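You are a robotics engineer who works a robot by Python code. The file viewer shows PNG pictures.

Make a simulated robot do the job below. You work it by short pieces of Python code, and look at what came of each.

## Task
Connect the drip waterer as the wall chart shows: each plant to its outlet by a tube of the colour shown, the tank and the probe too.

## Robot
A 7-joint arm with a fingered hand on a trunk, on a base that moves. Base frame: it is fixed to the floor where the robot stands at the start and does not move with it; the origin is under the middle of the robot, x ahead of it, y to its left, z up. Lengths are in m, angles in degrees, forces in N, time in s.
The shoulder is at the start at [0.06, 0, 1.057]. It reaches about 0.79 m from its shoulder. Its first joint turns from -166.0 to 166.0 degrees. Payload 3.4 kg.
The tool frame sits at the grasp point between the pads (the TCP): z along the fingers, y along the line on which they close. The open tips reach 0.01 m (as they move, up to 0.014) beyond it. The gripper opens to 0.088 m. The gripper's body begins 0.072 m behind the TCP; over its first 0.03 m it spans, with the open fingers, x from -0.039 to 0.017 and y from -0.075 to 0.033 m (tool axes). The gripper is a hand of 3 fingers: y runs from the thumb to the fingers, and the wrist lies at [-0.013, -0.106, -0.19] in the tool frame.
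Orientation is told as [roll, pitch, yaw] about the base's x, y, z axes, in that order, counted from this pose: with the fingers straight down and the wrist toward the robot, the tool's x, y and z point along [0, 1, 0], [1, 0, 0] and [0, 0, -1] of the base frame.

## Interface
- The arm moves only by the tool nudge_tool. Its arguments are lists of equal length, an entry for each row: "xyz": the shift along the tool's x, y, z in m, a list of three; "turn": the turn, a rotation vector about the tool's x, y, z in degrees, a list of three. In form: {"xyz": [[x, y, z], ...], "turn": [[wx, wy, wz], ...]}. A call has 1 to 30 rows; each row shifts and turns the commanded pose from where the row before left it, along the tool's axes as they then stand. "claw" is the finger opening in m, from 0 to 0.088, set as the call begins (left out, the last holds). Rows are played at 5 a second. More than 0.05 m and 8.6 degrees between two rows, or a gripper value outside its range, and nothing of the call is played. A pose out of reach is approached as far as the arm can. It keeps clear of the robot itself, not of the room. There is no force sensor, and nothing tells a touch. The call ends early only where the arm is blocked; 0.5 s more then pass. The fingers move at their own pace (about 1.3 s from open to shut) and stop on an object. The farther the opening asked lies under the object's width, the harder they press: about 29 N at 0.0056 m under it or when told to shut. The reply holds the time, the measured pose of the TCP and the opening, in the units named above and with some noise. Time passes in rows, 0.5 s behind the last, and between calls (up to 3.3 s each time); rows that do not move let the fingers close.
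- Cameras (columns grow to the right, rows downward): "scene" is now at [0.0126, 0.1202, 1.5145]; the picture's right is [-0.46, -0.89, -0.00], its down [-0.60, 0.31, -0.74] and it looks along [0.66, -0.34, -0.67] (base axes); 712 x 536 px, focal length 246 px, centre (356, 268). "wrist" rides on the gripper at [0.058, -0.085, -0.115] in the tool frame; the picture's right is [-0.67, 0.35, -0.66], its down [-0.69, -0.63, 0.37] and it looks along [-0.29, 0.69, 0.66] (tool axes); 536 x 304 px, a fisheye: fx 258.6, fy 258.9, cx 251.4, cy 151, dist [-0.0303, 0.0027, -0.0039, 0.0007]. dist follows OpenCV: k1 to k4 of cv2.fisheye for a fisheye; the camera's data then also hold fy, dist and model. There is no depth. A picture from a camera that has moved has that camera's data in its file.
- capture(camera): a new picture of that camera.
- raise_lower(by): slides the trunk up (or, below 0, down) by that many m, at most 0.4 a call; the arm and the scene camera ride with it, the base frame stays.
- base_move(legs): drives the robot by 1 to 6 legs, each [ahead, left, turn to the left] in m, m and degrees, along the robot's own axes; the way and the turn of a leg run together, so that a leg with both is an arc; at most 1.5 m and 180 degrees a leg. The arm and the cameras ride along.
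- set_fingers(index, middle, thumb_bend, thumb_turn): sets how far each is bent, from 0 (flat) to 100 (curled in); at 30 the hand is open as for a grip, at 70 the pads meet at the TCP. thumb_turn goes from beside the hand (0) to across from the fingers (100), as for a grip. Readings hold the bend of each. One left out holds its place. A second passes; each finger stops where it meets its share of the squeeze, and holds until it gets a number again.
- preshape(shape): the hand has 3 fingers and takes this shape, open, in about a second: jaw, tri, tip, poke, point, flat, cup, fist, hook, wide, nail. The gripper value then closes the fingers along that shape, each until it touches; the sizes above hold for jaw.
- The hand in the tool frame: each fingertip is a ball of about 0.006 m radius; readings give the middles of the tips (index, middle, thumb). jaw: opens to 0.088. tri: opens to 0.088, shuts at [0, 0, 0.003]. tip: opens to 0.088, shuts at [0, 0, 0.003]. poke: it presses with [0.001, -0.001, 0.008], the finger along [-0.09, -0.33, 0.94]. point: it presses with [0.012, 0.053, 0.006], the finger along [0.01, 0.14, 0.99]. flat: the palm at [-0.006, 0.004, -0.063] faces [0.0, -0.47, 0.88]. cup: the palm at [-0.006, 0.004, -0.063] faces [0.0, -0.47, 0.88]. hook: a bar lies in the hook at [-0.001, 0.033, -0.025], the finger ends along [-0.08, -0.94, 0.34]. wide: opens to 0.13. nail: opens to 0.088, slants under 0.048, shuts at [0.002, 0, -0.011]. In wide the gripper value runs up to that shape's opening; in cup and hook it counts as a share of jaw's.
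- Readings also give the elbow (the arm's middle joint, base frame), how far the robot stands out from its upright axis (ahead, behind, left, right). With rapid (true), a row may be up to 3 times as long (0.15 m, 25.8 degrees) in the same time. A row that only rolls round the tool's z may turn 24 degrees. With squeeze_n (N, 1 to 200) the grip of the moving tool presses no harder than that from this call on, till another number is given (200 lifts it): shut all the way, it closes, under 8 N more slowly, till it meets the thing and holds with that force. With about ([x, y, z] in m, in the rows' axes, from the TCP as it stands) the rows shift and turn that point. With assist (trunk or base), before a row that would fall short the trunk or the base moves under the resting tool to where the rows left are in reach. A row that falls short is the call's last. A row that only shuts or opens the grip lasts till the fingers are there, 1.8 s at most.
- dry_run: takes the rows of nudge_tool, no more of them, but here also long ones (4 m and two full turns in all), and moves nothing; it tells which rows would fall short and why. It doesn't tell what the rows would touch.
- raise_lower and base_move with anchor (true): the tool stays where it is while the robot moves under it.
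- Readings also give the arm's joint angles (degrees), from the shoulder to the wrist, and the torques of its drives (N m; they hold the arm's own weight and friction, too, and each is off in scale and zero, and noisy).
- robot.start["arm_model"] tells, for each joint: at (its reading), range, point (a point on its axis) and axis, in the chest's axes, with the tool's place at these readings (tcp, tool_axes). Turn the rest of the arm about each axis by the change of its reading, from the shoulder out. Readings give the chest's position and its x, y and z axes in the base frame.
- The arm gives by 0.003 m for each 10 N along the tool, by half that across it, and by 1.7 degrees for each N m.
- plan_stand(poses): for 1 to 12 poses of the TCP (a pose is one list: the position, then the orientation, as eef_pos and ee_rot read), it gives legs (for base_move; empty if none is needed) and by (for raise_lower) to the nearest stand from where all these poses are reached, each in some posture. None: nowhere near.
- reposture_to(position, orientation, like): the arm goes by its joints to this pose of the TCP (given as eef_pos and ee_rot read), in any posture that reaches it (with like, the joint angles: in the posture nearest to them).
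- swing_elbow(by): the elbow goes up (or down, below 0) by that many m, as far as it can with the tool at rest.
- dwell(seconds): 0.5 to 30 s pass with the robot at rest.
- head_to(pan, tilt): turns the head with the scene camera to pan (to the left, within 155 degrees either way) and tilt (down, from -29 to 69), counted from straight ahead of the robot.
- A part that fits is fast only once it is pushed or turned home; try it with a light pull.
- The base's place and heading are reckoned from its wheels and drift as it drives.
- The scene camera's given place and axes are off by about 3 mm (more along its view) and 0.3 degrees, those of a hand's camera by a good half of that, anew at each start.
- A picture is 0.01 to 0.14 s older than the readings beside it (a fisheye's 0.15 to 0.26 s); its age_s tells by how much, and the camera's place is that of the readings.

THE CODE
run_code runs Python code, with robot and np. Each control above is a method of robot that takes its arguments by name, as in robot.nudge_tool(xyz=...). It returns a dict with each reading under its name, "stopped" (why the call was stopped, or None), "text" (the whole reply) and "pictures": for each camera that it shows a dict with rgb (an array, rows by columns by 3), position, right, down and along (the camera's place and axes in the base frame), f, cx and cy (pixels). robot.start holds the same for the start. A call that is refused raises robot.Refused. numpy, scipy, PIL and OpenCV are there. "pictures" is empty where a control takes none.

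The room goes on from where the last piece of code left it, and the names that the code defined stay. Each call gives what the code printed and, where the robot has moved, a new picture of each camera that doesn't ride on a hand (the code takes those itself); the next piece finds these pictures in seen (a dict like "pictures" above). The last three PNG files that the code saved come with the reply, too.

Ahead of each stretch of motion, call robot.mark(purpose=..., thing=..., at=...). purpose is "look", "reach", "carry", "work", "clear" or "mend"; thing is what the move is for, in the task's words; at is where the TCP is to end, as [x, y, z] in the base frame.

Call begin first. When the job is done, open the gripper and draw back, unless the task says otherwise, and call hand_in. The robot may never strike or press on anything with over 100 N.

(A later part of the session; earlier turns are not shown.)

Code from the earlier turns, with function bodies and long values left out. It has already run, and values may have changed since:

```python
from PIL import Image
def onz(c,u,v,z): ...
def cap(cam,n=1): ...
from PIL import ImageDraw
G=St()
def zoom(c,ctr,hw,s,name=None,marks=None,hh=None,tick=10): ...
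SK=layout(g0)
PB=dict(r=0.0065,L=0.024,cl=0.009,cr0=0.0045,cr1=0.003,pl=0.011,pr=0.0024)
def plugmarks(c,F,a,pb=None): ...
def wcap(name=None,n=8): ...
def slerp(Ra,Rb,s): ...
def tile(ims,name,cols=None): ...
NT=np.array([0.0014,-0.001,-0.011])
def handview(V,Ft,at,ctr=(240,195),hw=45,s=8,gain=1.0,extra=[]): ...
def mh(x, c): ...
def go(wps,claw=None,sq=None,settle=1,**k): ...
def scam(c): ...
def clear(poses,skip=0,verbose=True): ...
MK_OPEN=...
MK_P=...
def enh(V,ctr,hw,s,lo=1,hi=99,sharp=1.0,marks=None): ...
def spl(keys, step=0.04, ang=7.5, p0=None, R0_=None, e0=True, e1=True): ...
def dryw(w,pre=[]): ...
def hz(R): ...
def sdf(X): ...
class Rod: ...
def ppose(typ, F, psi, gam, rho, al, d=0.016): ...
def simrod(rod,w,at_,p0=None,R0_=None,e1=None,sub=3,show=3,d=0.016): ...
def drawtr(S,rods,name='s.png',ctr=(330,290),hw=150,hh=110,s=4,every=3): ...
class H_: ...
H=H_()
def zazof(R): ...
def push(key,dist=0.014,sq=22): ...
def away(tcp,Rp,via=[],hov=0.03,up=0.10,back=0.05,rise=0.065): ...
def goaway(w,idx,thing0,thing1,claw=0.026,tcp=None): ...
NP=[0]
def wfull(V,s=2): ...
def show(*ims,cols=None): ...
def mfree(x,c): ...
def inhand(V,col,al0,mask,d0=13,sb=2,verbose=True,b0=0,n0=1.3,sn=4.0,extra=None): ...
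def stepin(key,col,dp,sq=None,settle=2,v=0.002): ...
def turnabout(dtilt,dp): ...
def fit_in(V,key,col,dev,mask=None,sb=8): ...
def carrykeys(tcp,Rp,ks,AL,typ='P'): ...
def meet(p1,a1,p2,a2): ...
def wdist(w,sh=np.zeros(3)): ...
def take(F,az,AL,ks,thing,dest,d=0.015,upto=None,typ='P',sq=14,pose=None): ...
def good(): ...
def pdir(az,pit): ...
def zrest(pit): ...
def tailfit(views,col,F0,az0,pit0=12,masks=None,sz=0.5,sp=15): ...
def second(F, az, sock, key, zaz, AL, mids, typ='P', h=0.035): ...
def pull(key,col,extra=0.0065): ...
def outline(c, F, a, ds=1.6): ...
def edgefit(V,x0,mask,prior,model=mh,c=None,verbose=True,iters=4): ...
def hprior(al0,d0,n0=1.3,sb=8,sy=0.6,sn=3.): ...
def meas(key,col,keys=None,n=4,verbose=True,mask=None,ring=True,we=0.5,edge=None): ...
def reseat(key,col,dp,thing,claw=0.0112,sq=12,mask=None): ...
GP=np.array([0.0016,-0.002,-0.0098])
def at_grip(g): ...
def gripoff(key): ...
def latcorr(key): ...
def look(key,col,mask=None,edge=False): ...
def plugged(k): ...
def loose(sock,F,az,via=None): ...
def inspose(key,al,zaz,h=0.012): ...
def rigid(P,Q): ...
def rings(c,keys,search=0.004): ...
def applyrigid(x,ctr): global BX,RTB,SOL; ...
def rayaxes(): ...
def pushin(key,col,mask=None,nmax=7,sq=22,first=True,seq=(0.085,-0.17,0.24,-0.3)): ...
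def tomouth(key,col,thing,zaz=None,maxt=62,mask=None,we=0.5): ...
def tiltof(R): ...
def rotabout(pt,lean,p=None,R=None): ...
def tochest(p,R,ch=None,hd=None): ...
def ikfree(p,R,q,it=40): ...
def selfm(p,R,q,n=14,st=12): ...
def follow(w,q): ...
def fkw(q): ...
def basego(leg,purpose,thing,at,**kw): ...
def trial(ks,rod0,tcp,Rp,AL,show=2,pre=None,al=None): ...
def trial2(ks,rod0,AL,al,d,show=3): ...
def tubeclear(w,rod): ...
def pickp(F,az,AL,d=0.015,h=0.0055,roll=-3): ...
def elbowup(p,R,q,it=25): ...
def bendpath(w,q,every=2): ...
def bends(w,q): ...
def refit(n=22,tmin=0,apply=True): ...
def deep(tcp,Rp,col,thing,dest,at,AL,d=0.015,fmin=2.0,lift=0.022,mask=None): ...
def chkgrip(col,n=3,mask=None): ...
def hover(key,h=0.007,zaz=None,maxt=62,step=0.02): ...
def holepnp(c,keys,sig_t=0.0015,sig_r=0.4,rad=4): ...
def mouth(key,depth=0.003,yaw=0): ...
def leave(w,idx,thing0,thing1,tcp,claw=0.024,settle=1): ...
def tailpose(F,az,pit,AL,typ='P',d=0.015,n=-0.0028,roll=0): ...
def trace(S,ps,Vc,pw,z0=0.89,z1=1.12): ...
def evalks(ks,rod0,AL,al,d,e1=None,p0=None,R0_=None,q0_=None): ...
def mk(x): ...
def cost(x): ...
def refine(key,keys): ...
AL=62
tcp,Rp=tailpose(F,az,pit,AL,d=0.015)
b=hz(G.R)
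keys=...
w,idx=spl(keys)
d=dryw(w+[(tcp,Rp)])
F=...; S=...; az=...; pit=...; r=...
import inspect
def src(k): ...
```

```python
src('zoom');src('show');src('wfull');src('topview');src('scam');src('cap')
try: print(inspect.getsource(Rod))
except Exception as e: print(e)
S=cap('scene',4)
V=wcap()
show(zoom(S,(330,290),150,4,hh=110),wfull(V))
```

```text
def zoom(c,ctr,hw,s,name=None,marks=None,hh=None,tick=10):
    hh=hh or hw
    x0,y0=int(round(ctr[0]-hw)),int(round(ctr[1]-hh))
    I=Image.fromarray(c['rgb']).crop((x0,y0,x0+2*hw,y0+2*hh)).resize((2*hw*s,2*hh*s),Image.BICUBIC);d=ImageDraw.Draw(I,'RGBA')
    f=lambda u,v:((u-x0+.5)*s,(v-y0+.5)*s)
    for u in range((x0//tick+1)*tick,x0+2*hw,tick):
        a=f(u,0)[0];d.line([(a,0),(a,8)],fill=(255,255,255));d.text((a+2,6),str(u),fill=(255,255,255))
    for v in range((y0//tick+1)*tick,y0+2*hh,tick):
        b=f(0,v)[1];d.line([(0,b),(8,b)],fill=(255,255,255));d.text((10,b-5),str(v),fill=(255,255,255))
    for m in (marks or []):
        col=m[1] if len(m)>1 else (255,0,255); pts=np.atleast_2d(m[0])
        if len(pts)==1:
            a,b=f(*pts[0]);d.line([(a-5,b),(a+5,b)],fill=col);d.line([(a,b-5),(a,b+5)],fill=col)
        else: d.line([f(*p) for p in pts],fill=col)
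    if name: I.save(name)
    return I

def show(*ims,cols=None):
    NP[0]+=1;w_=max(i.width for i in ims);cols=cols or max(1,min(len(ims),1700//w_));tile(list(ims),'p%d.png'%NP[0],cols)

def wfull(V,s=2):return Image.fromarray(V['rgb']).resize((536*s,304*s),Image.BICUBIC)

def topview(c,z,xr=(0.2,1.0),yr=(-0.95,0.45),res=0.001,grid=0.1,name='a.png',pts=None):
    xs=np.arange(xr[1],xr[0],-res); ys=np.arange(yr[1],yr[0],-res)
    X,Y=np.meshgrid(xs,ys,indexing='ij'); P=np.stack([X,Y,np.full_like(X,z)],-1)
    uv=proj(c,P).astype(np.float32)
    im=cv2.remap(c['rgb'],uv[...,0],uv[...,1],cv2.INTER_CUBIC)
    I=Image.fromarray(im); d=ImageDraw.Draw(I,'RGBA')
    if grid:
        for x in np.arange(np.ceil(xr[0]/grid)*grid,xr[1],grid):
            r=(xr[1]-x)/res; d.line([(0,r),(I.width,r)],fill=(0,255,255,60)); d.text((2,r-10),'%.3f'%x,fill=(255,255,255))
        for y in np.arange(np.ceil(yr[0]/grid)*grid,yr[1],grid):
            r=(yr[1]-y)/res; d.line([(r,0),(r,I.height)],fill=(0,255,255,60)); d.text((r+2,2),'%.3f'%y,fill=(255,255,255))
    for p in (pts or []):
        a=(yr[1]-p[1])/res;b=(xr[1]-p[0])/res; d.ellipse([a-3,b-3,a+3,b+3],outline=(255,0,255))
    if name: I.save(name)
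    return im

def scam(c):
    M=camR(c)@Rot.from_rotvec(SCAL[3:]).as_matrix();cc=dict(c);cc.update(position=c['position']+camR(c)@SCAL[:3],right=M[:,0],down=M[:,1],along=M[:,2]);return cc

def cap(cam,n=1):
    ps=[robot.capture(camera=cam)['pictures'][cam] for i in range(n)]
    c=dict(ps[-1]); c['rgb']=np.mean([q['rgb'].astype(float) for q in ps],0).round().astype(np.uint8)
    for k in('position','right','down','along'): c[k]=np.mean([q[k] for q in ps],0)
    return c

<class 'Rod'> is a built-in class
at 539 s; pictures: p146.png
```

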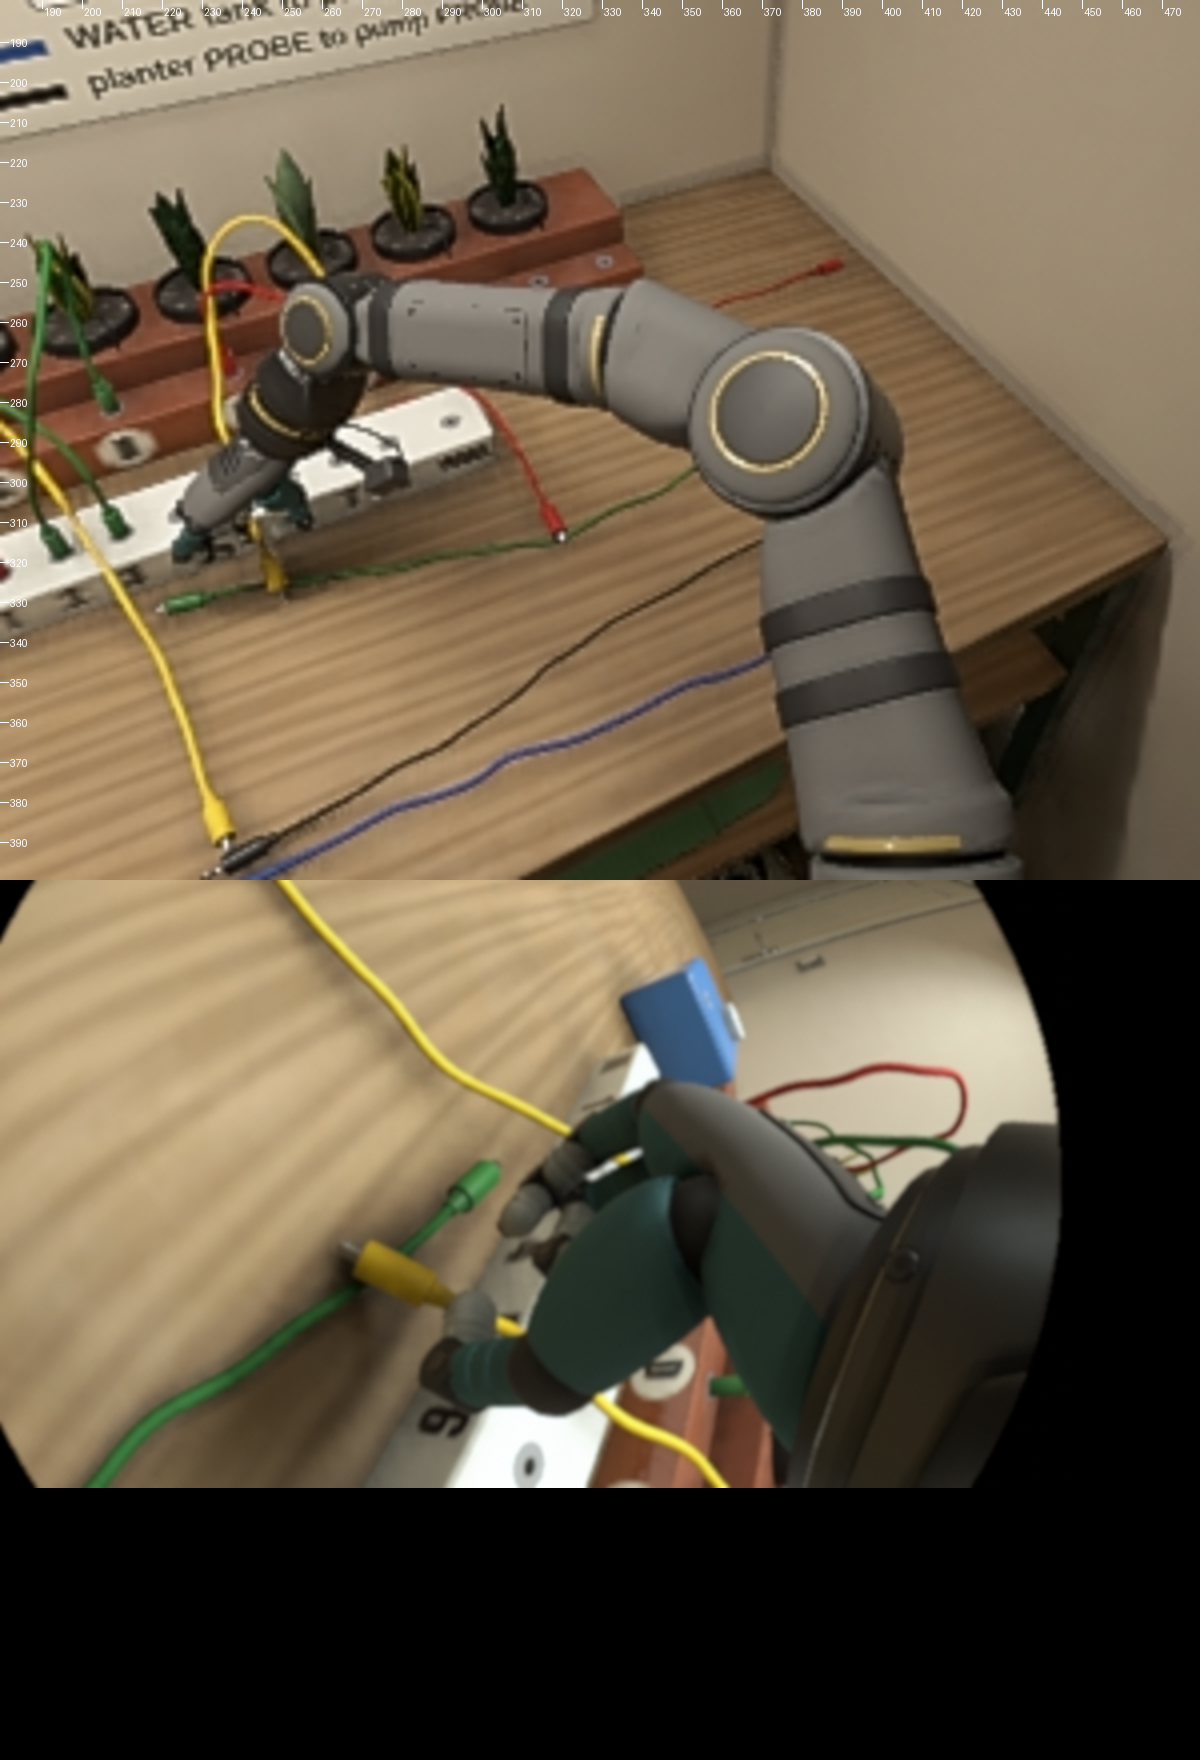

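```python
S=scam(cap('scene',6))
F2,az2,pit2,ims=tailfit([V,S],'yellow',F,az,pit,masks=[MK_OPEN,None])
print(F2,az2,pit2)
print(NT,GP,PB)
tcp,Rp=tailpose(F2,az2,pit2,62,d=0.015,n=-0.0032)
print(tcp,Rp.round(3),tcp+Rp@NT)
clear([(tcp,Rp)])
ks=[((0.58,-0.28,0.945),182,52,0),((0.62,-0.27,0.975),188,82,0),(SK['4']+[0,0,0.036],200,90,0)]
w2,idx2=spl(carrykeys(tcp,Rp,ks,62),p0=tcp,R0_=Rp)
print(len(w2),wdist(w2).round(2));clear(w2)
print(zazof(w2[-1][1]))
print(G.r['joint angles'])
print(follow([(tcp,Rp)]+w2,G.r['joint angles']).round(0))
show(*ims)
```

```text
fit [ 566.56 -290.64  888.55  179.37   35.45] rms 0.63
[ 0.5666 -0.2906  0.8886] 179.37252162391394 35.44641118359225
[ 0.0014 -0.001  -0.011 ] [ 0.0016 -0.002  -0.0098] {'r': 0.0061, 'L': 0.023, 'cl': 0.009, 'cr0': 0.0045, 'cr1': 0.003, 'pl': 0.01, 'pr': 0.0022}
[ 0.5835 -0.2898  0.8839] [[-0.992  0.011  0.13 ]
 [ 0.011  1.    -0.001]
 [-0.13   0.    -0.992]] [ 0.5806 -0.2908  0.8946]
clearance mm (row, ball): {'table': (3, 0, 3), 'pump': (20, 0, 7)}
11 [0.51 0.51 0.5  0.49 0.47 0.46 0.45 0.45 0.45 0.47 0.48]
clearance mm (row, ball): {'table': (8, 0, 3), 'pump': (20, 0, 7), 'plug3': (17, 10, 2)}
19.999999999999996
[24.4, 62.7, 65.1, 74.4, -25.3, 48.5, -71.6]
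[[  21.   70.   64.   68.  -26.   54.  -77.]
 [  21.   69.   64.   68.  -25.   55.  -77.]
 [  22.   68.   65.   67.  -25.   56.  -76.]
 [  24.   65.   67.   72.  -25.   53.  -77.]
 [  27.   62.   69.   78.  -27.   45.  -79.]
 [  30.   60.   71.   83.  -29.   38.  -82.]
 [  33.   59.   73.   88.  -31.   31.  -85.]
 [  36.   60.   75.   91.  -33.   24.  -89.]
 [  37.   62.   76.   93.  -36.   19.  -94.]
 [  37.   68.   79.   91.  -38.   18. -101.]
 [  34.   80.   84.   84.  -41.   24. -114.]
 [  32.   85.   87.   79.  -41.   29. -121.]]
at 539 s; pictures: p147.png
```

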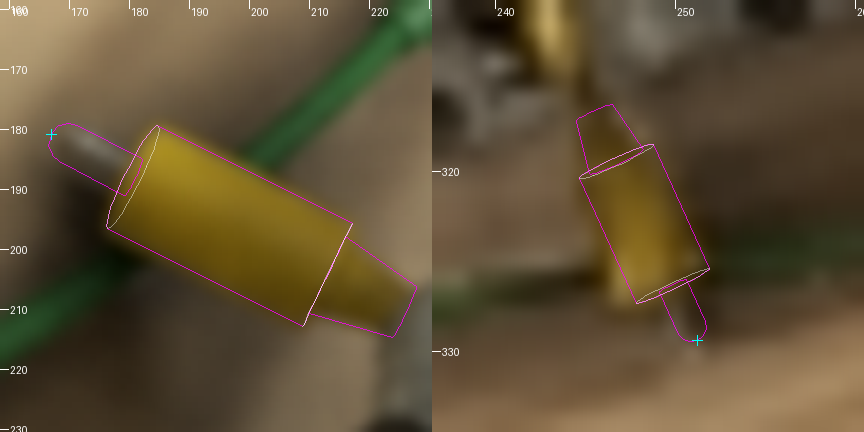

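```python
AL=62
ims=deep(tcp,Rp,'yellow',"plant F's yellow tube, free plug",'outlet 4',SK['4']+[0,0,0.02],62,fmin=-9,lift=0.015)
print(G.r['finger_gap'],H.al,H.d,H.n)
show(*ims,wfull(H.Vlift),cols=2)
```

```text
F [0.3 0.3 0.6] dev [-0.6  0.6  0.2]
t 542.9 gap 0.0059 tips [[0.0023, 0.0065, -0.0102], [-0.0063, -0.0027, -0.045], [0.002, -0.0139, -0.0106]] bend [75.0, 97.0, 50.0, 100.0] dev [-0.4  0.5 -0. ] tq [0.02, -11.61, 5.68, -3.21, 0.44, -0.13, 0.05]
t 544.1 cmd [ 0.5835 -0.2898  0.8989] dev mm [-0.9  0.4  0.6] deg [ 0.1  0.1 -0.2] gap 0.0056 q [ 21  68  64  66 -24  56 -77] elb [ 0.29 -0.52  1.14] tq [-0.31, -11.95, 5.76, -3.63, 0.52, -0.14, 0.0] chest z 1.0583
fit [ 1.66 -2.49 -9.93 63.79 -2.24 14.38] rms 0.86
n 1.2 pin tip [23.5 -3.4  0.8]
0.0056 63.7929153364701 14.384193632880029 1.1973394775813475
at 544 s; pictures: scene
```

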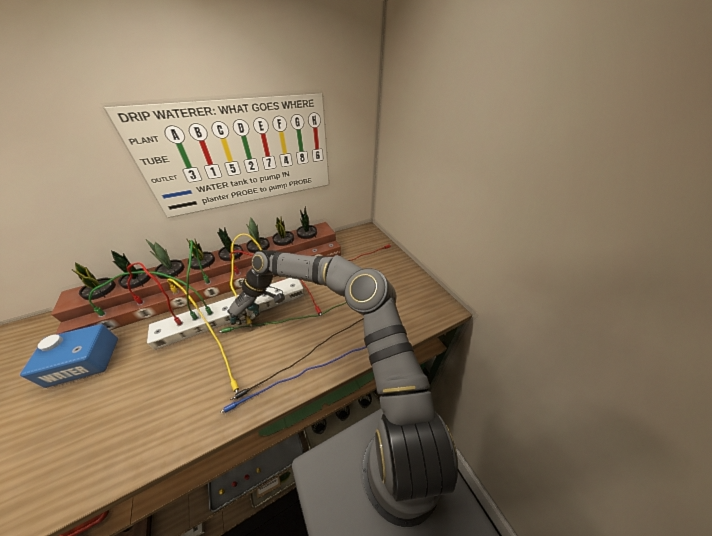

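```python
V=wcap()
show(ims[0],ims[1],enh(V,(238,190),36,6),wfull(V),cols=3)
print(NP)
```

```text
[149]
at 544 s; pictures: none, as the robot has not moved
```

```python
show(ims[0],ims[1],enh(V,(238,190),36,6),cols=3)
show(wfull(V))
```

```text
at 544 s; pictures: p150.png, p151.png
```

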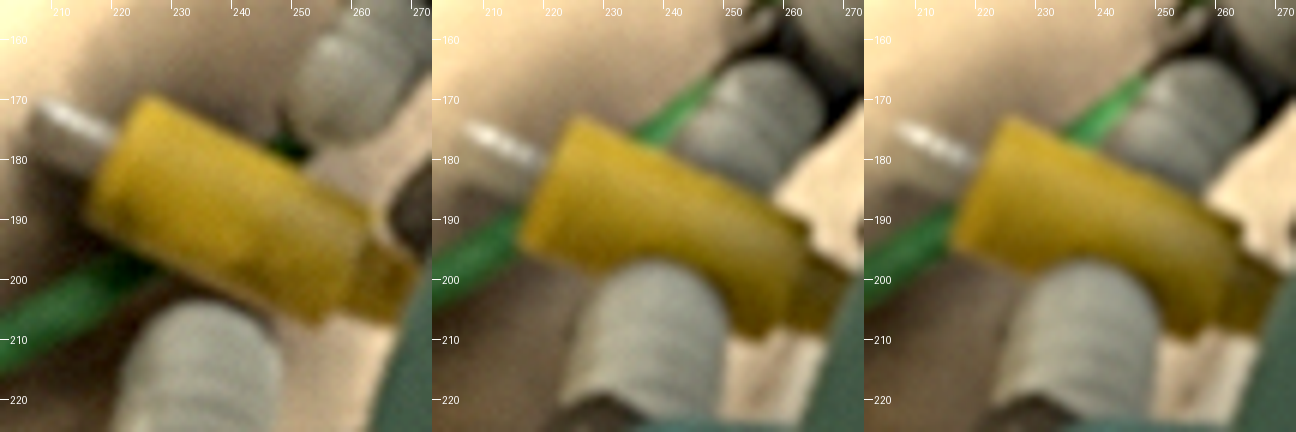

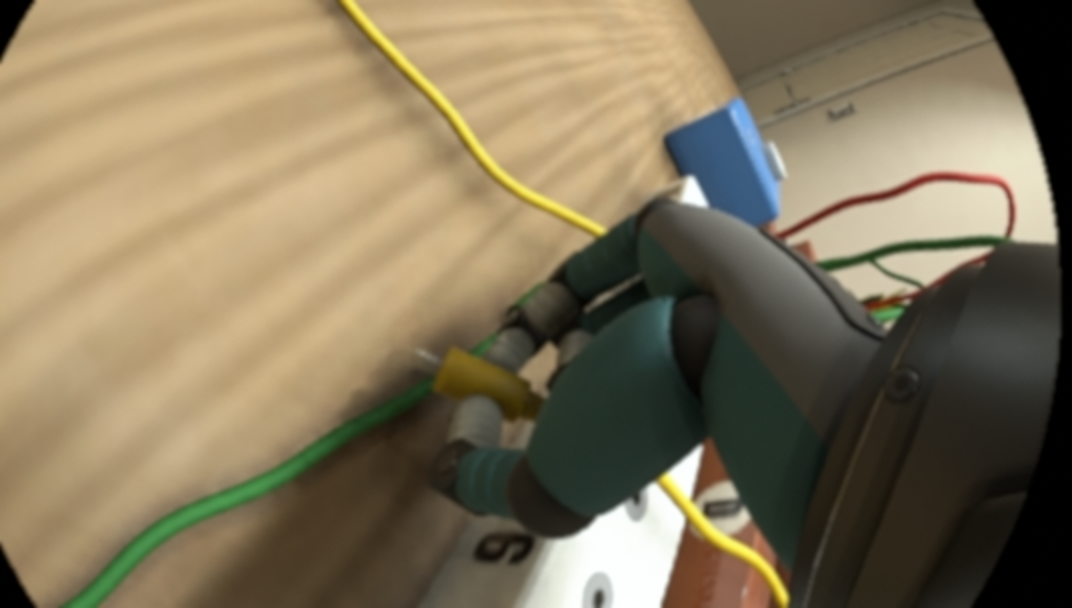

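```python
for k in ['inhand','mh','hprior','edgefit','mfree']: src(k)
import os;print(os.getcwd(),sorted(os.listdir('.'))[:5])
Vo=H.Vopen
a2=pdir(az2,pit2)
print('expected in tool (open):',Vo['tR'].T@(F2-Vo['tp'])*1e3, Vo['tR'].T@(F2-a2*0.015-Vo['tp'])*1e3)
print(G.r['text'])
show(zoom(Vo,(238,190),36,8,marks=plugmarks(Vo,F2,a2)))
```

```text
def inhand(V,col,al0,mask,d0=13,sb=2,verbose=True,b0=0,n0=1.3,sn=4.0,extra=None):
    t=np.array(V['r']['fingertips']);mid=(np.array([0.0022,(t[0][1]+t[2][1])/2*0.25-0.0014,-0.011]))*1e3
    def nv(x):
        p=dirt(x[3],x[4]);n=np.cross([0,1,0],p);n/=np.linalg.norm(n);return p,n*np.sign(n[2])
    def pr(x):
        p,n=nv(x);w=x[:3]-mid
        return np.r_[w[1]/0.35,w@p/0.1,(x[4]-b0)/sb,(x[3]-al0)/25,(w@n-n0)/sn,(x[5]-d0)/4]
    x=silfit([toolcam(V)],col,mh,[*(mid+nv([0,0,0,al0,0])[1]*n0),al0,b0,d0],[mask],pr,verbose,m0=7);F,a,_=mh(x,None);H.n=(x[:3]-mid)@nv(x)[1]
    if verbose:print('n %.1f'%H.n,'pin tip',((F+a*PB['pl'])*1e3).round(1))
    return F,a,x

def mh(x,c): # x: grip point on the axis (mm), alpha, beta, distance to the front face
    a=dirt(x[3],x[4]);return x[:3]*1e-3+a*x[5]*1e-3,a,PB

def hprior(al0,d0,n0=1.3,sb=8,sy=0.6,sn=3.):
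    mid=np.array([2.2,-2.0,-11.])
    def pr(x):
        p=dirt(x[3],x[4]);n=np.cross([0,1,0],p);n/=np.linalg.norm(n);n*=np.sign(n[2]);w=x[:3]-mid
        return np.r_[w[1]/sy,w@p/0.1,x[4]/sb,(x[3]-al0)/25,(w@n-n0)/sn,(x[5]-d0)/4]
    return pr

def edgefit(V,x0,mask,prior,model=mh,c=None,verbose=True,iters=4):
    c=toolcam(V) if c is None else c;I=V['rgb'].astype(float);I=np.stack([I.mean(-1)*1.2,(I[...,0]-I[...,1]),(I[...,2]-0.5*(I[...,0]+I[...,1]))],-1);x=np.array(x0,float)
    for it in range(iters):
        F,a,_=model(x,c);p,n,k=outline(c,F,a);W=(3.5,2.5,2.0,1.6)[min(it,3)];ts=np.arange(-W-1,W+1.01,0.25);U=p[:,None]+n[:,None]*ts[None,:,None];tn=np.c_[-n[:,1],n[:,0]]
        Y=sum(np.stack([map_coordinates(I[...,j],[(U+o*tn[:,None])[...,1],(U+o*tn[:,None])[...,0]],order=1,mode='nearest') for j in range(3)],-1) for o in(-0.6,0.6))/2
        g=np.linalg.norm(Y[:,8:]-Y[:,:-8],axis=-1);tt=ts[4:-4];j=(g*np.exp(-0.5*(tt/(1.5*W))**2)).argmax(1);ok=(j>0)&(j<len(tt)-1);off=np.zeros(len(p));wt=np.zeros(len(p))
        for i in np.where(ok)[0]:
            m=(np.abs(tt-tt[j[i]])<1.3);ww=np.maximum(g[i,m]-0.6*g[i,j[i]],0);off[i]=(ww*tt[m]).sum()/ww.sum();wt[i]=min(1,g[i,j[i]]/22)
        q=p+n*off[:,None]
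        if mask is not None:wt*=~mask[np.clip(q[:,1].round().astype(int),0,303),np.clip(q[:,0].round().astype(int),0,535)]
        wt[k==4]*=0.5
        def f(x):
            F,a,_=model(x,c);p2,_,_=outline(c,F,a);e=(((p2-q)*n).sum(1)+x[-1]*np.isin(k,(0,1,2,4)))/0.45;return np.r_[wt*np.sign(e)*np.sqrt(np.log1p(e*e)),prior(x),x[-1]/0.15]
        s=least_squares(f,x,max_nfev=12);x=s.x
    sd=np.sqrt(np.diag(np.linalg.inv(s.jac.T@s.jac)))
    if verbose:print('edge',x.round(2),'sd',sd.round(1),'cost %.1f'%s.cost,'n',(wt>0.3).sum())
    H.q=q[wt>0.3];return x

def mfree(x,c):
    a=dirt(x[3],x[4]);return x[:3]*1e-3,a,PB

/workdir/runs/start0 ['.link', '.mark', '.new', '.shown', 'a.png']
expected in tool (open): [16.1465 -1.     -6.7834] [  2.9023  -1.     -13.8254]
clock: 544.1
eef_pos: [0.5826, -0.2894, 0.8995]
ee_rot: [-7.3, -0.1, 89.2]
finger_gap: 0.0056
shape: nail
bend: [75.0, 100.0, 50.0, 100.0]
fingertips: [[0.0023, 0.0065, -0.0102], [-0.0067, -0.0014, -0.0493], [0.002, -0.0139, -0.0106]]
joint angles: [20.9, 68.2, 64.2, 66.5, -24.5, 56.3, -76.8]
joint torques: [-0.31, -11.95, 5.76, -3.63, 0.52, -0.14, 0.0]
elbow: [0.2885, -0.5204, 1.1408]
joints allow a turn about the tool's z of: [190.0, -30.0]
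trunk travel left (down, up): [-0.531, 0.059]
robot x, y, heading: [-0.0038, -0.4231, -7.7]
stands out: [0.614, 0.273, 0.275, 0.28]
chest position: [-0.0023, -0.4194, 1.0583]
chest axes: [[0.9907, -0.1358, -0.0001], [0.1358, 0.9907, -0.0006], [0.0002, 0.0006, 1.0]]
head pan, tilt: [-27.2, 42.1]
at 544 s; pictures: p152.png
```

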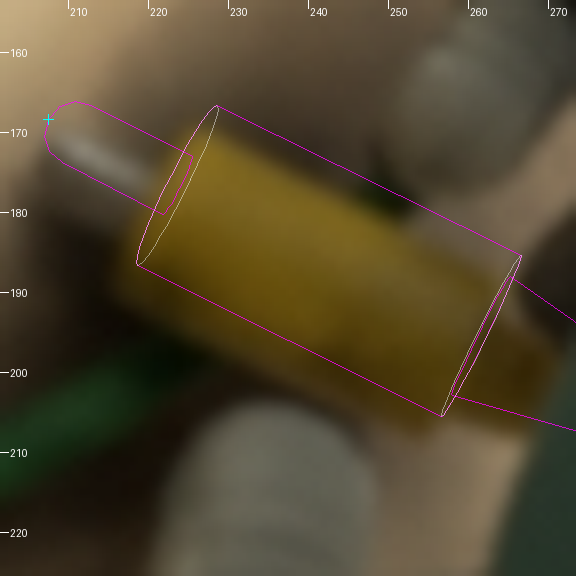

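```python
V=wcap(None,10)
x0=np.array([1.66,-2.49,-9.93,63.79,-2.24,14.38,0.15])
for sy in (0.6,5):
    xe=edgefit(V,x0,MK_P,hprior(63.8,14.4,n0=0,sb=5,sy=sy,sn=10),iters=4)
Ft_,at_,_=mh(xe,None)
im=handview(V,Ft_,at_)
fs=['p%d.png'%i for i in range(122,146)]
th=[]
for f_ in fs:
    if os.path.exists(f_):
        I=Image.open(f_).convert('RGB');I.thumbnail((320,240));d=ImageDraw.Draw(I);d.text((2,2),f_,fill=(255,0,255));th.append(I)
tile(th,'sheet.png',6)
show(im)
```

```text
edge [  2.39  -3.33 -11.46  60.44  -2.65  13.89   0.16] sd [0.3 0.5 0.6 2.1 1.5 0.3 0.1] cost 10.2 n 54
edge [  3.63  -5.27 -13.71  60.01  -1.93  13.53   0.12] sd [0.4 0.4 0.5 2.2 1.6 0.4 0.1] cost 4.5 n 52
at 544 s; pictures: sheet.png, p153.png
```

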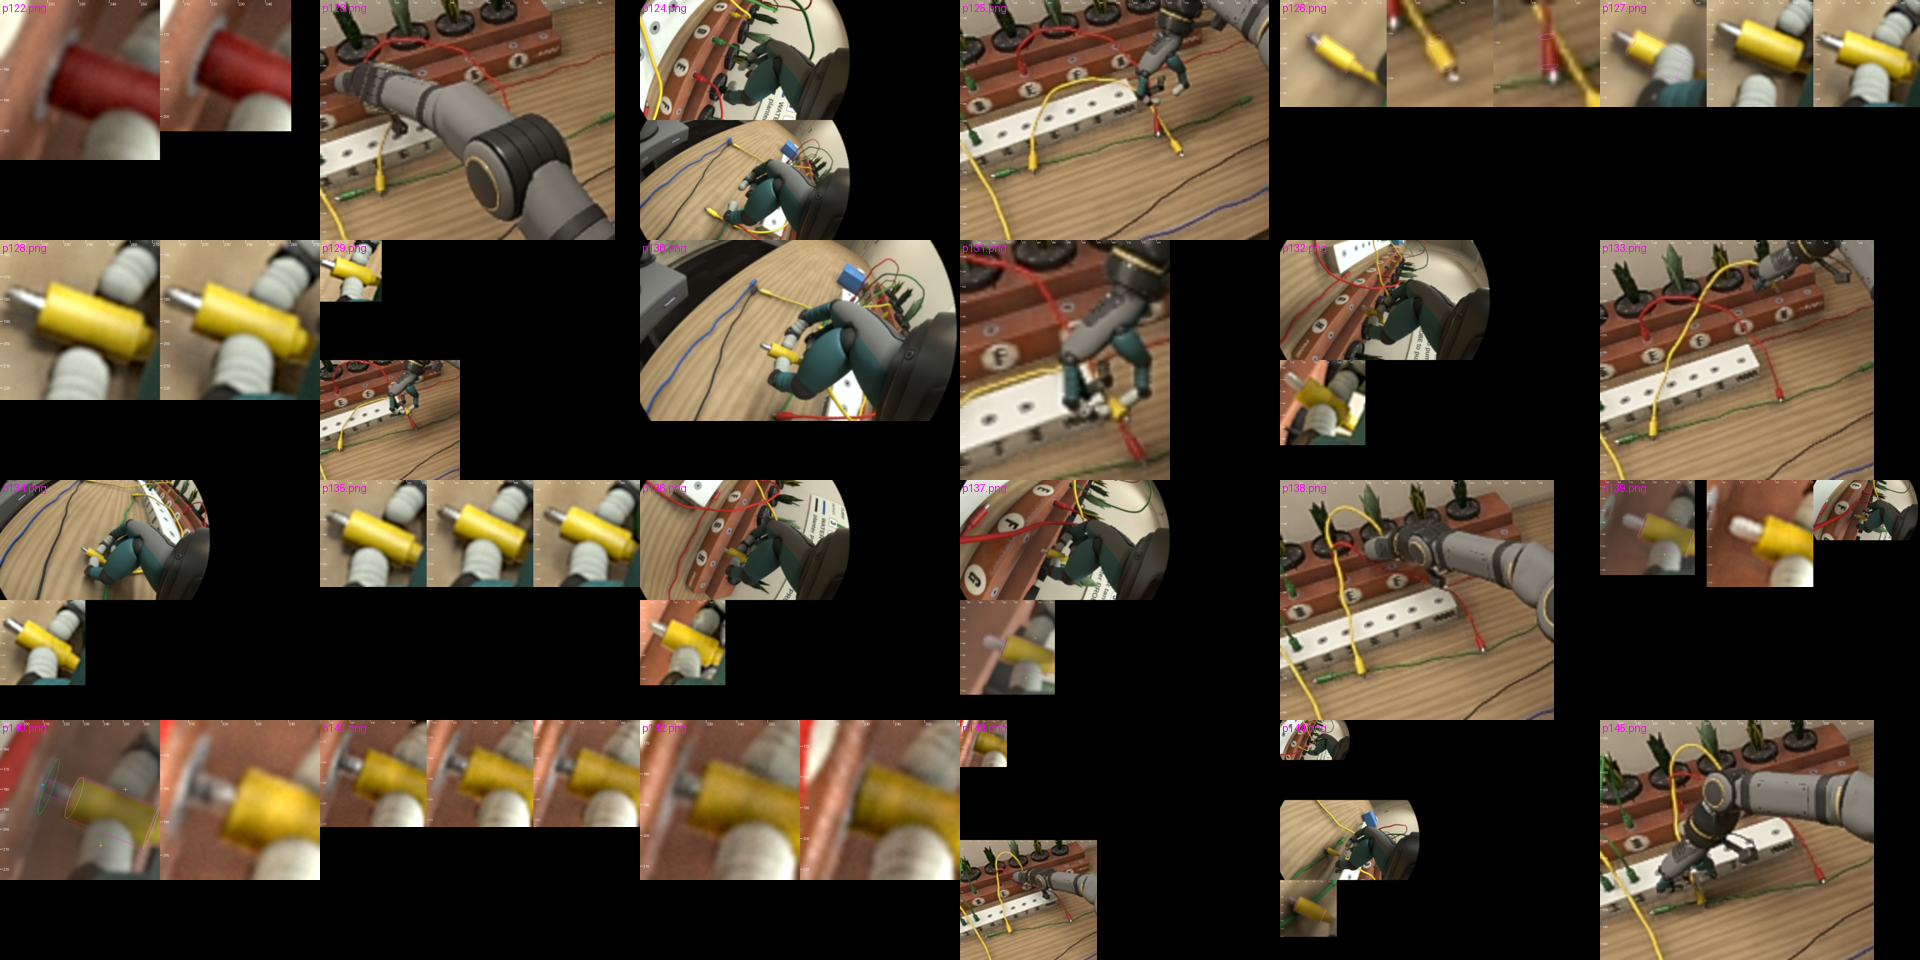

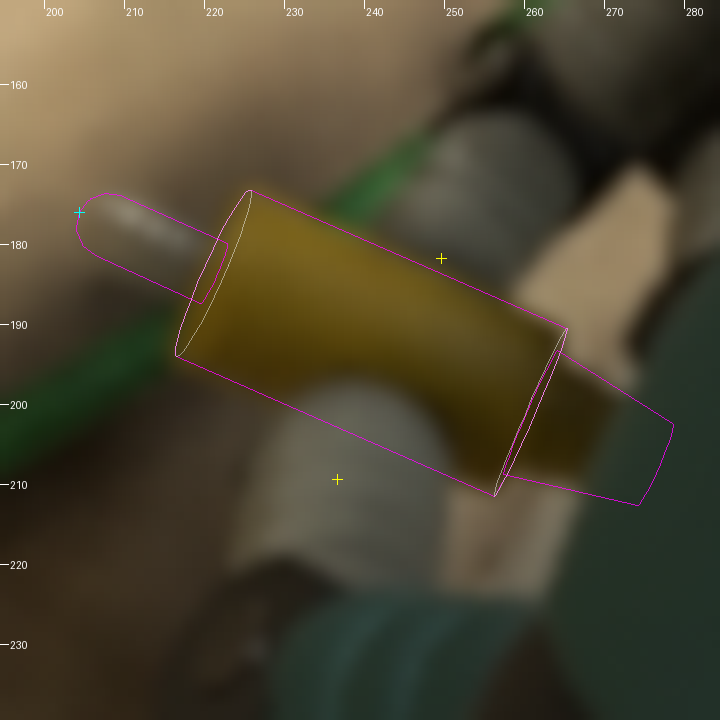

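View /workdir/runs/start0/p135.png

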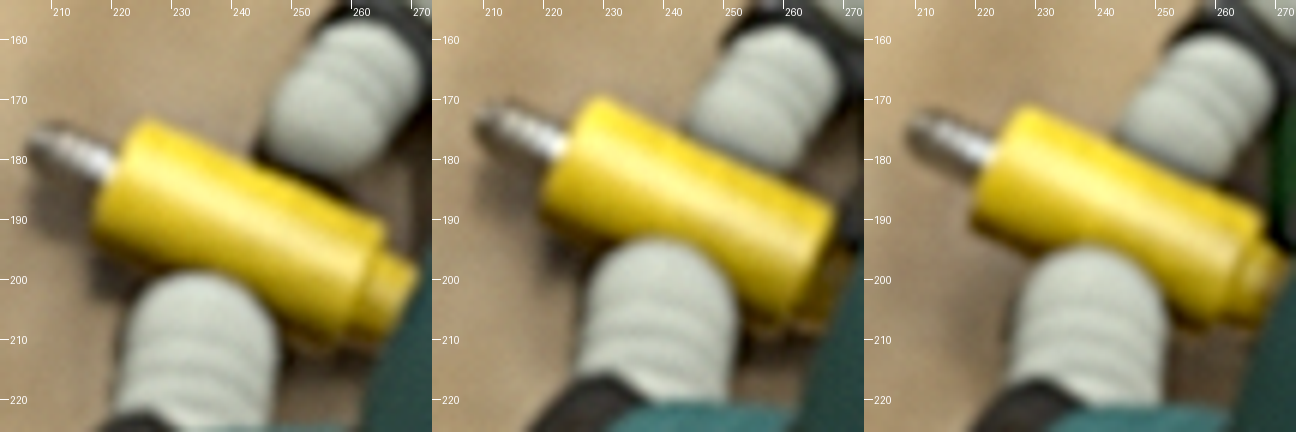

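View /workdir/runs/start0/p128.png

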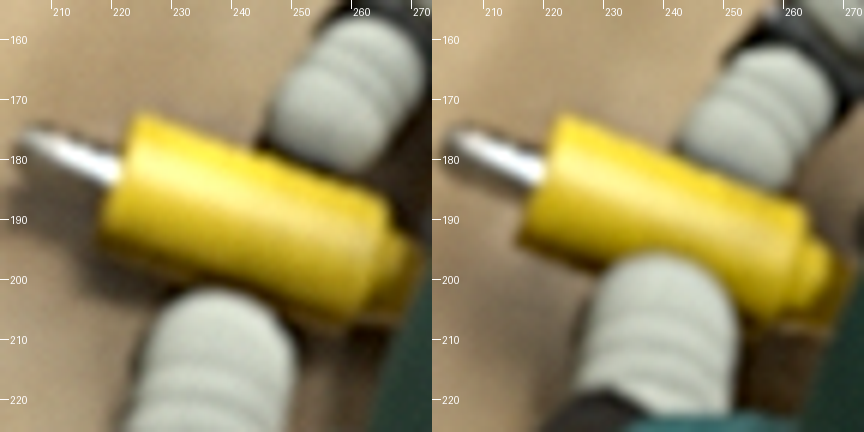

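```python
H.al,H.d=61,14
keys=[ppose('P',k[0],*k[1:4],61,d=0.014) for k in ks]
w2,idx2=spl(keys)
print(len(w2),idx2);clear(w2)
r=go(w2[:idx2[0]],claw=0.0,sq=22,ang=8.5,settle=0)
im=chkgrip('yellow');print(G.r['fingertips'],G.r['bend'])
show(im)
```

```text
10 [3, 8, 10]
clearance mm (row, ball): {'plug3': (15, 9, 2)}
t 545.5 cmd [ 0.5948 -0.2769  0.9498] dev mm [-0.2 -1.   0. ] deg [0.2 0.2 0.2] gap 0.0033 q [ 29  61  71  80 -29  43 -80] elb [ 0.26 -0.54  1.17] tq [0.41, -10.73, 6.13, -3.49, 0.23, -0.33, 0.06] chest z 1.0581
al 58.4 be -4.7 d 13.5 n 1.5 gap 0.0033
[[0.0035, 0.0046, -0.01], [-0.0067, -0.0014, -0.0493], [0.0012, -0.0134, -0.0122]] [75.0, 100.0, 50.0, 100.0]
at 545 s; pictures: scene, p154.png
```

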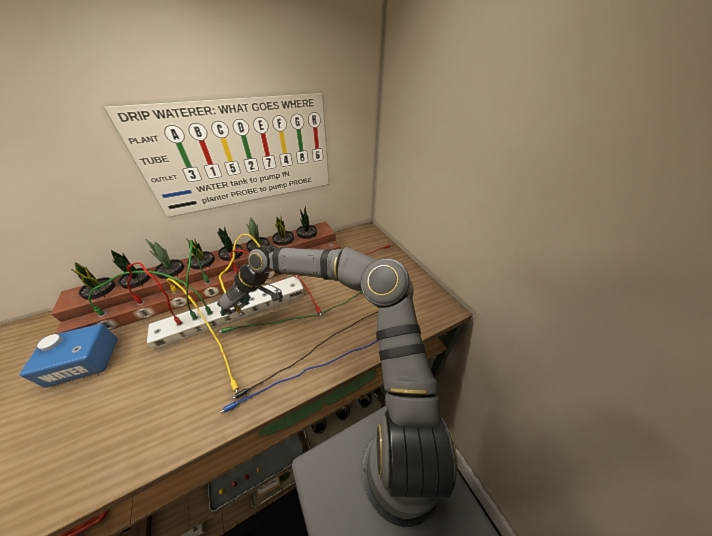

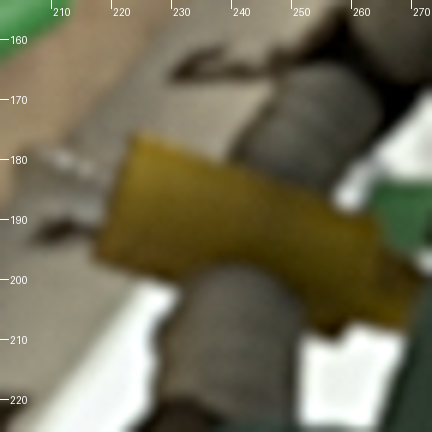

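```python
r=go(w2[idx2[0]:],ang=8.5,settle=1)
H.devp=None;H.ims=[]
meas('4','yellow',n=6);print(G.r['finger_gap'])
show(H.ims[-1],enh(H.V,(238,190),40,6));show(wfull(H.V))
```

```text
t 547.5 cmd [ 0.6577 -0.2432  0.968 ] dev mm [-1.1 -0.5  0. ] deg [-0.1 -0.1  0.1] gap 0.0037 q [  32   85   87   78  -40   30 -121] elb [ 0.28 -0.56  1.08] tq [-0.36, -10.63, 7.88, -1.1, 0.31, -0.37, 0.02] chest z 1.0581
pnp ['4', '5', '6'] dev mm/deg [-0.97  0.18  1.03  0.09  0.08  0.16] rms px 0.03
al 56.5 be 1.1 d 13.1 n 2.0 edge al 62 be -7 dr -4.2 dev [-1.5 -0.   1. ] tip-socket [ 0.4 -2.1 27. ] pin [ 0.05 -0.04 -1.  ]
0.0037
at 548 s; pictures: scene, p155.png, p156.png
```

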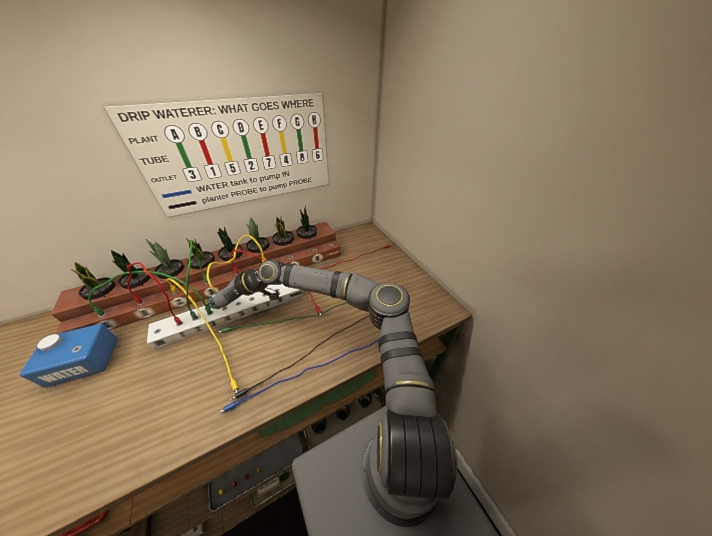

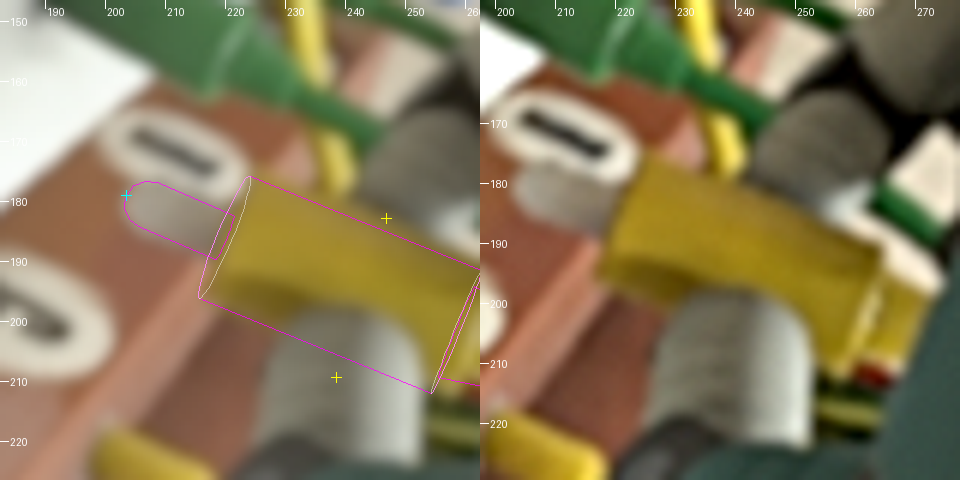

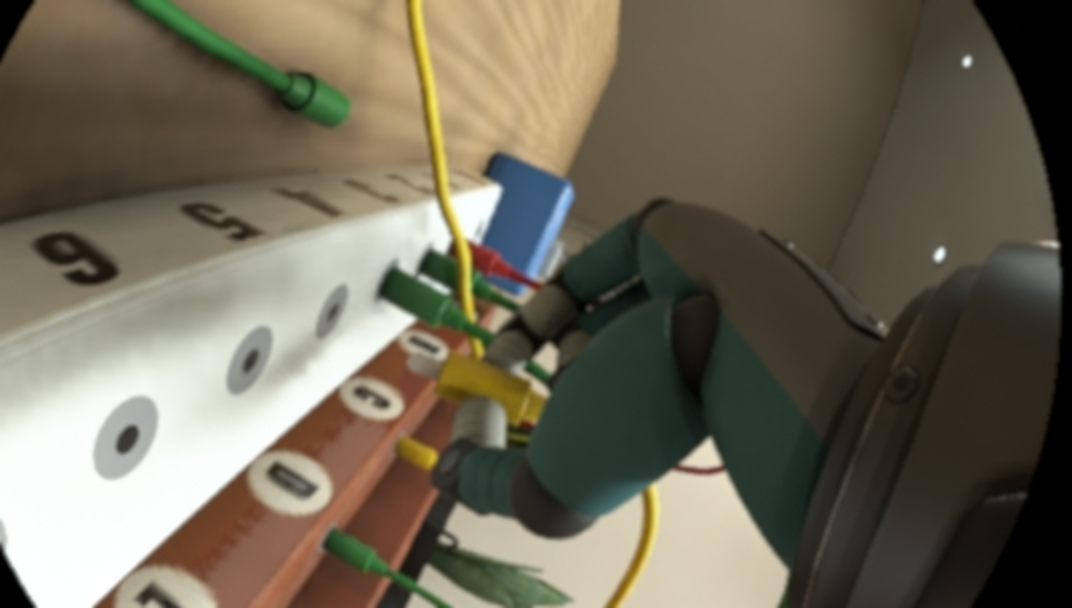

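```python
meas('4','yellow',n=8,we=0.8)
hover('4',maxt=64)
meas('4','yellow',n=8,we=0.8);print(G.r['finger_gap'],G.r['fingertips'])
show(H.ims[-1],enh(H.V,(225,185),40,6))
```

```text
pnp ['4', '5', '6'] dev mm/deg [-0.1   0.    0.03  0.1  -0.    0.2 ] rms px 0.04
al 56.5 be 1.1 d 13.1 n 2.0 edge al 62 be -7 dr -4.3 dev [-1.6 -0.   1.1] tip-socket [-0.3 -3.1 27.2] pin [ 0.04 -0.09 -1.  ]
clearance mm (row, ball): {'pump': (19, 0, 3), 'plug3': (4, 0, 2)}
t 548.7 cmd [ 0.6592 -0.2424  0.9481] dev mm [-0.5  0.1 -0.8] deg [-0.1  0.1  0.1] gap 0.0036 q [  32   89   86   79  -39   25 -120] elb [ 0.28 -0.57  1.06] tq [-0.11, -10.64, 7.91, -0.65, 0.43, -0.33, -0.01] chest z 1.0581
pnp ['4', '5'] dev mm/deg [ 1.2  -0.31  0.26 -0.2  -0.03 -0.01] rms px 0.02
al 56.4 be 0.8 d 13.2 n 1.8 edge al 58 be -4 dr -2.8 dev [-0.4 -0.4  1.3] tip-socket [1.5 0.8 7.7] pin [ 0.04  0.06 -1.  ]
0.0036 [[0.0035, 0.0046, -0.01], [-0.0067, -0.0014, -0.0493], [0.0019, -0.0143, -0.0124]]
at 549 s; pictures: scene, p157.png
```

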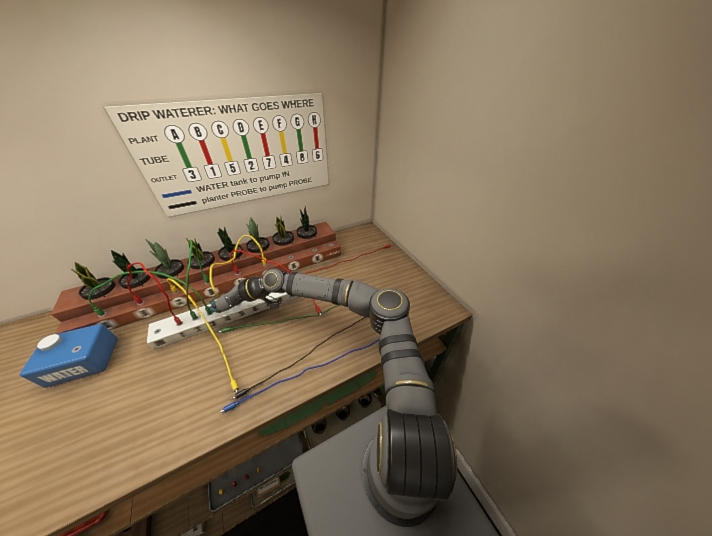

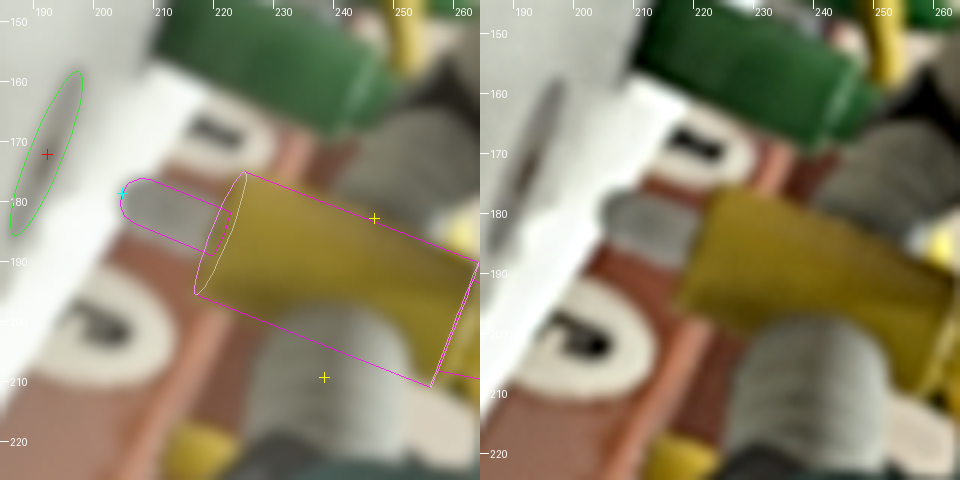

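```python
robot.mark(purpose='work',thing="yellow plug into outlet 4",at=(G.p-[0,0,0.018]).tolist())
H.e[1]=0.0002;H.e[0]=0.0012
mouth('4',0.003)
meas('4','yellow',ring=False,edge=True,we=0.8);print(G.r['finger_gap'])
show(H.ims[-1],enh(H.V,(218,182),30,8))
```

```text
t 549.7 cmd [ 0.658  -0.2426  0.9374] dev mm [-0.  -0.7  0.6] deg [ 0.  -0.2 -0.1] gap 0.0036 q [  32   91   86   80  -40   25 -121] elb [ 0.28 -0.57  1.05] tq [0.86, -9.37, 5.18, -0.19, 0.02, -0.09, 0.06] chest z 1.0582
F [-0.5  0.5  4.7]
al 54.4 be 0.4 d 13.1 n 1.9 edge al 55 be -3 dr -2.4 dev [0. 0. 0.] tip-socket [ 1.6  1.6 -4.1] pin [ 0.08  0.08 -0.99]
0.0036
at 550 s; pictures: scene, p158.png
```

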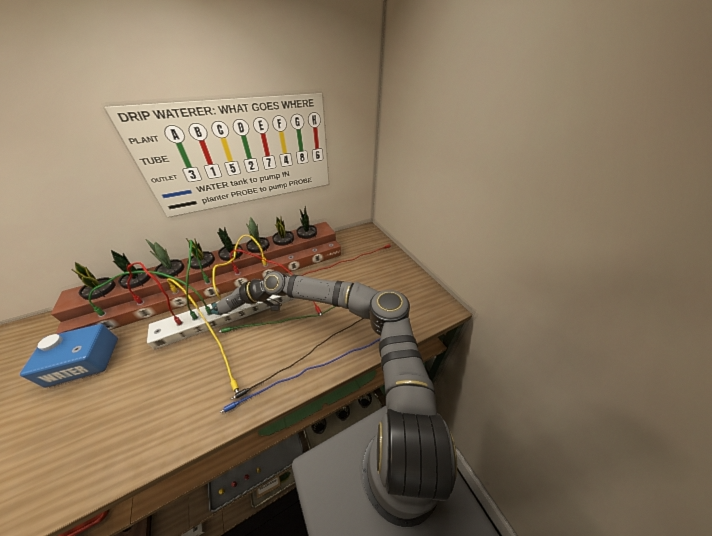

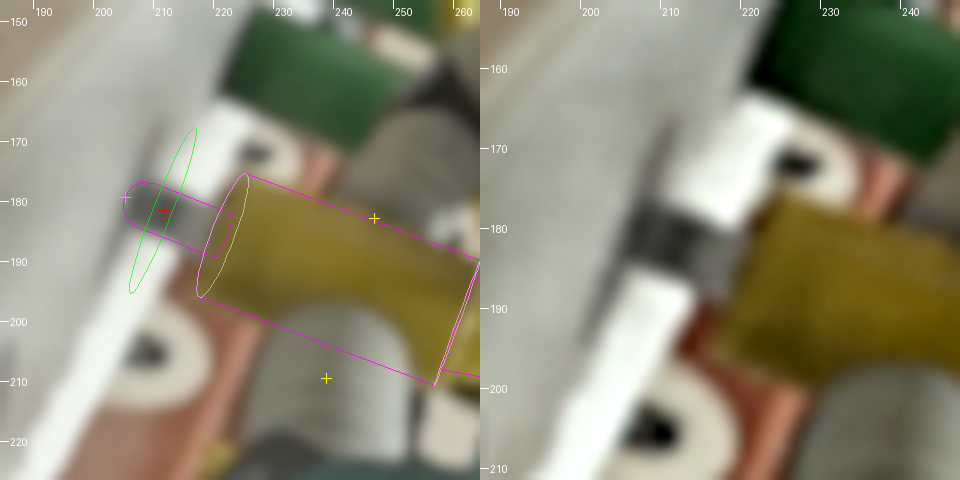

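```python
H.ims=[]
res=pushin('4','yellow',nmax=3);print(res)
show(*H.ims[-3:],cols=3)
```

```text
lean [-0.04 -0.04] dz 3.6 t 551.1 F [-1.8  1.5 10. ] al 49 d 12.5 n 1.4 gap 0.0036 pin [0.12 0.13] grip [ 1.9  1.2 16.9] depth 2.9
lean [0.04 0.07] dz 0.8 t 552.1 F [-0.7  1.4 10.3] al 53 d 11.7 n 1.2 gap 0.0032 pin [0.11 0.16] grip [-0.2  0.9 15.6] depth 3.3
lean [-0.1  -0.14] dz 0.8 t 553.4 F [-2.6  1.1 10.5] al 47 d 12.0 n 1.1 gap 0.0034 pin [0.1  0.09] grip [ 1.4  2.9 15.8] depth 4.0
STOP
False
at 553 s; pictures: scene, p159.png
```

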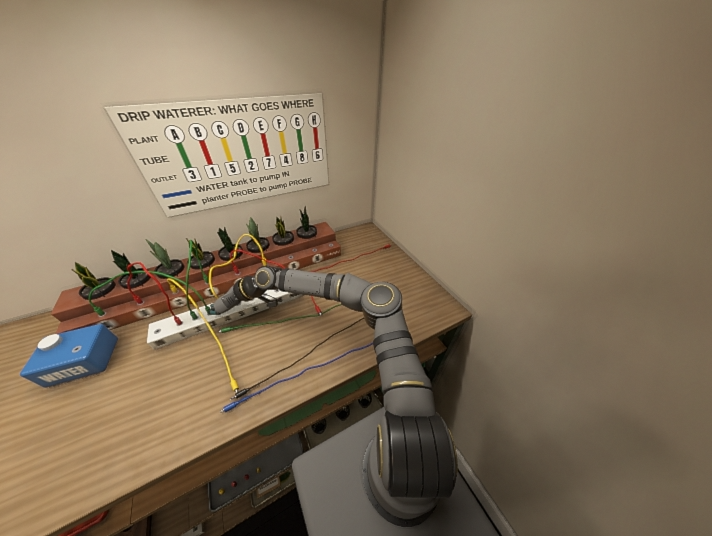

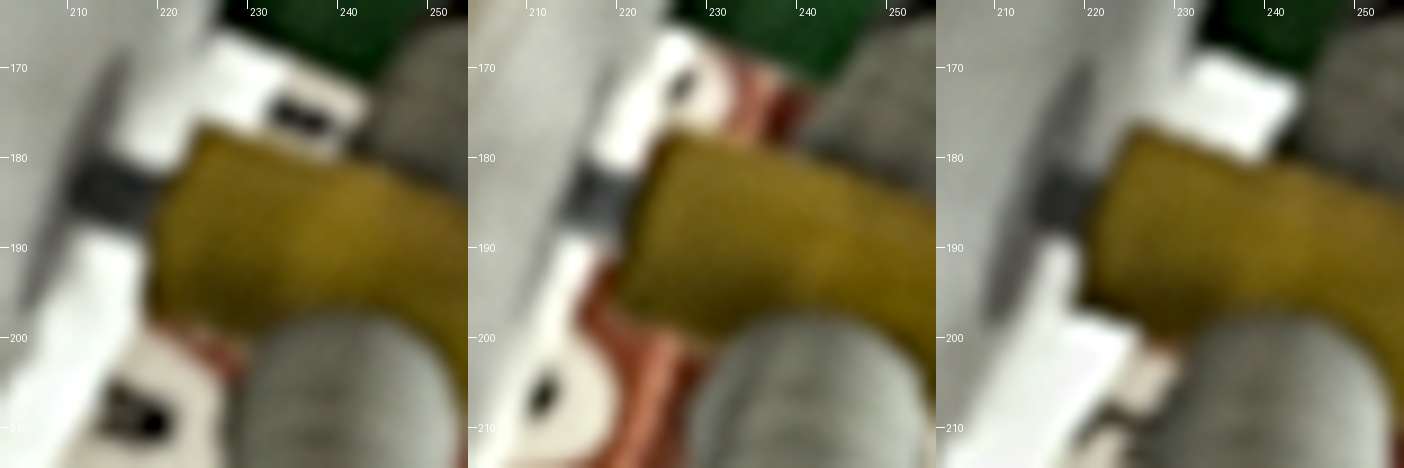

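```python
H.ims=[]
go([(G.p-[0,0,0.0036],None,0.002)],settle=1,quiet=True);look('4','yellow')
show(*H.ims[-3:],cols=3)
```

```text
t 554.1 F [-3.7  1.  15.8] al 46 d 11.8 n 1.3 gap 0.0037 pin [0.11 0.1 ] grip [ 0.7  2.4 15. ] depth 4.9
at 554 s; pictures: scene, p160.png
```

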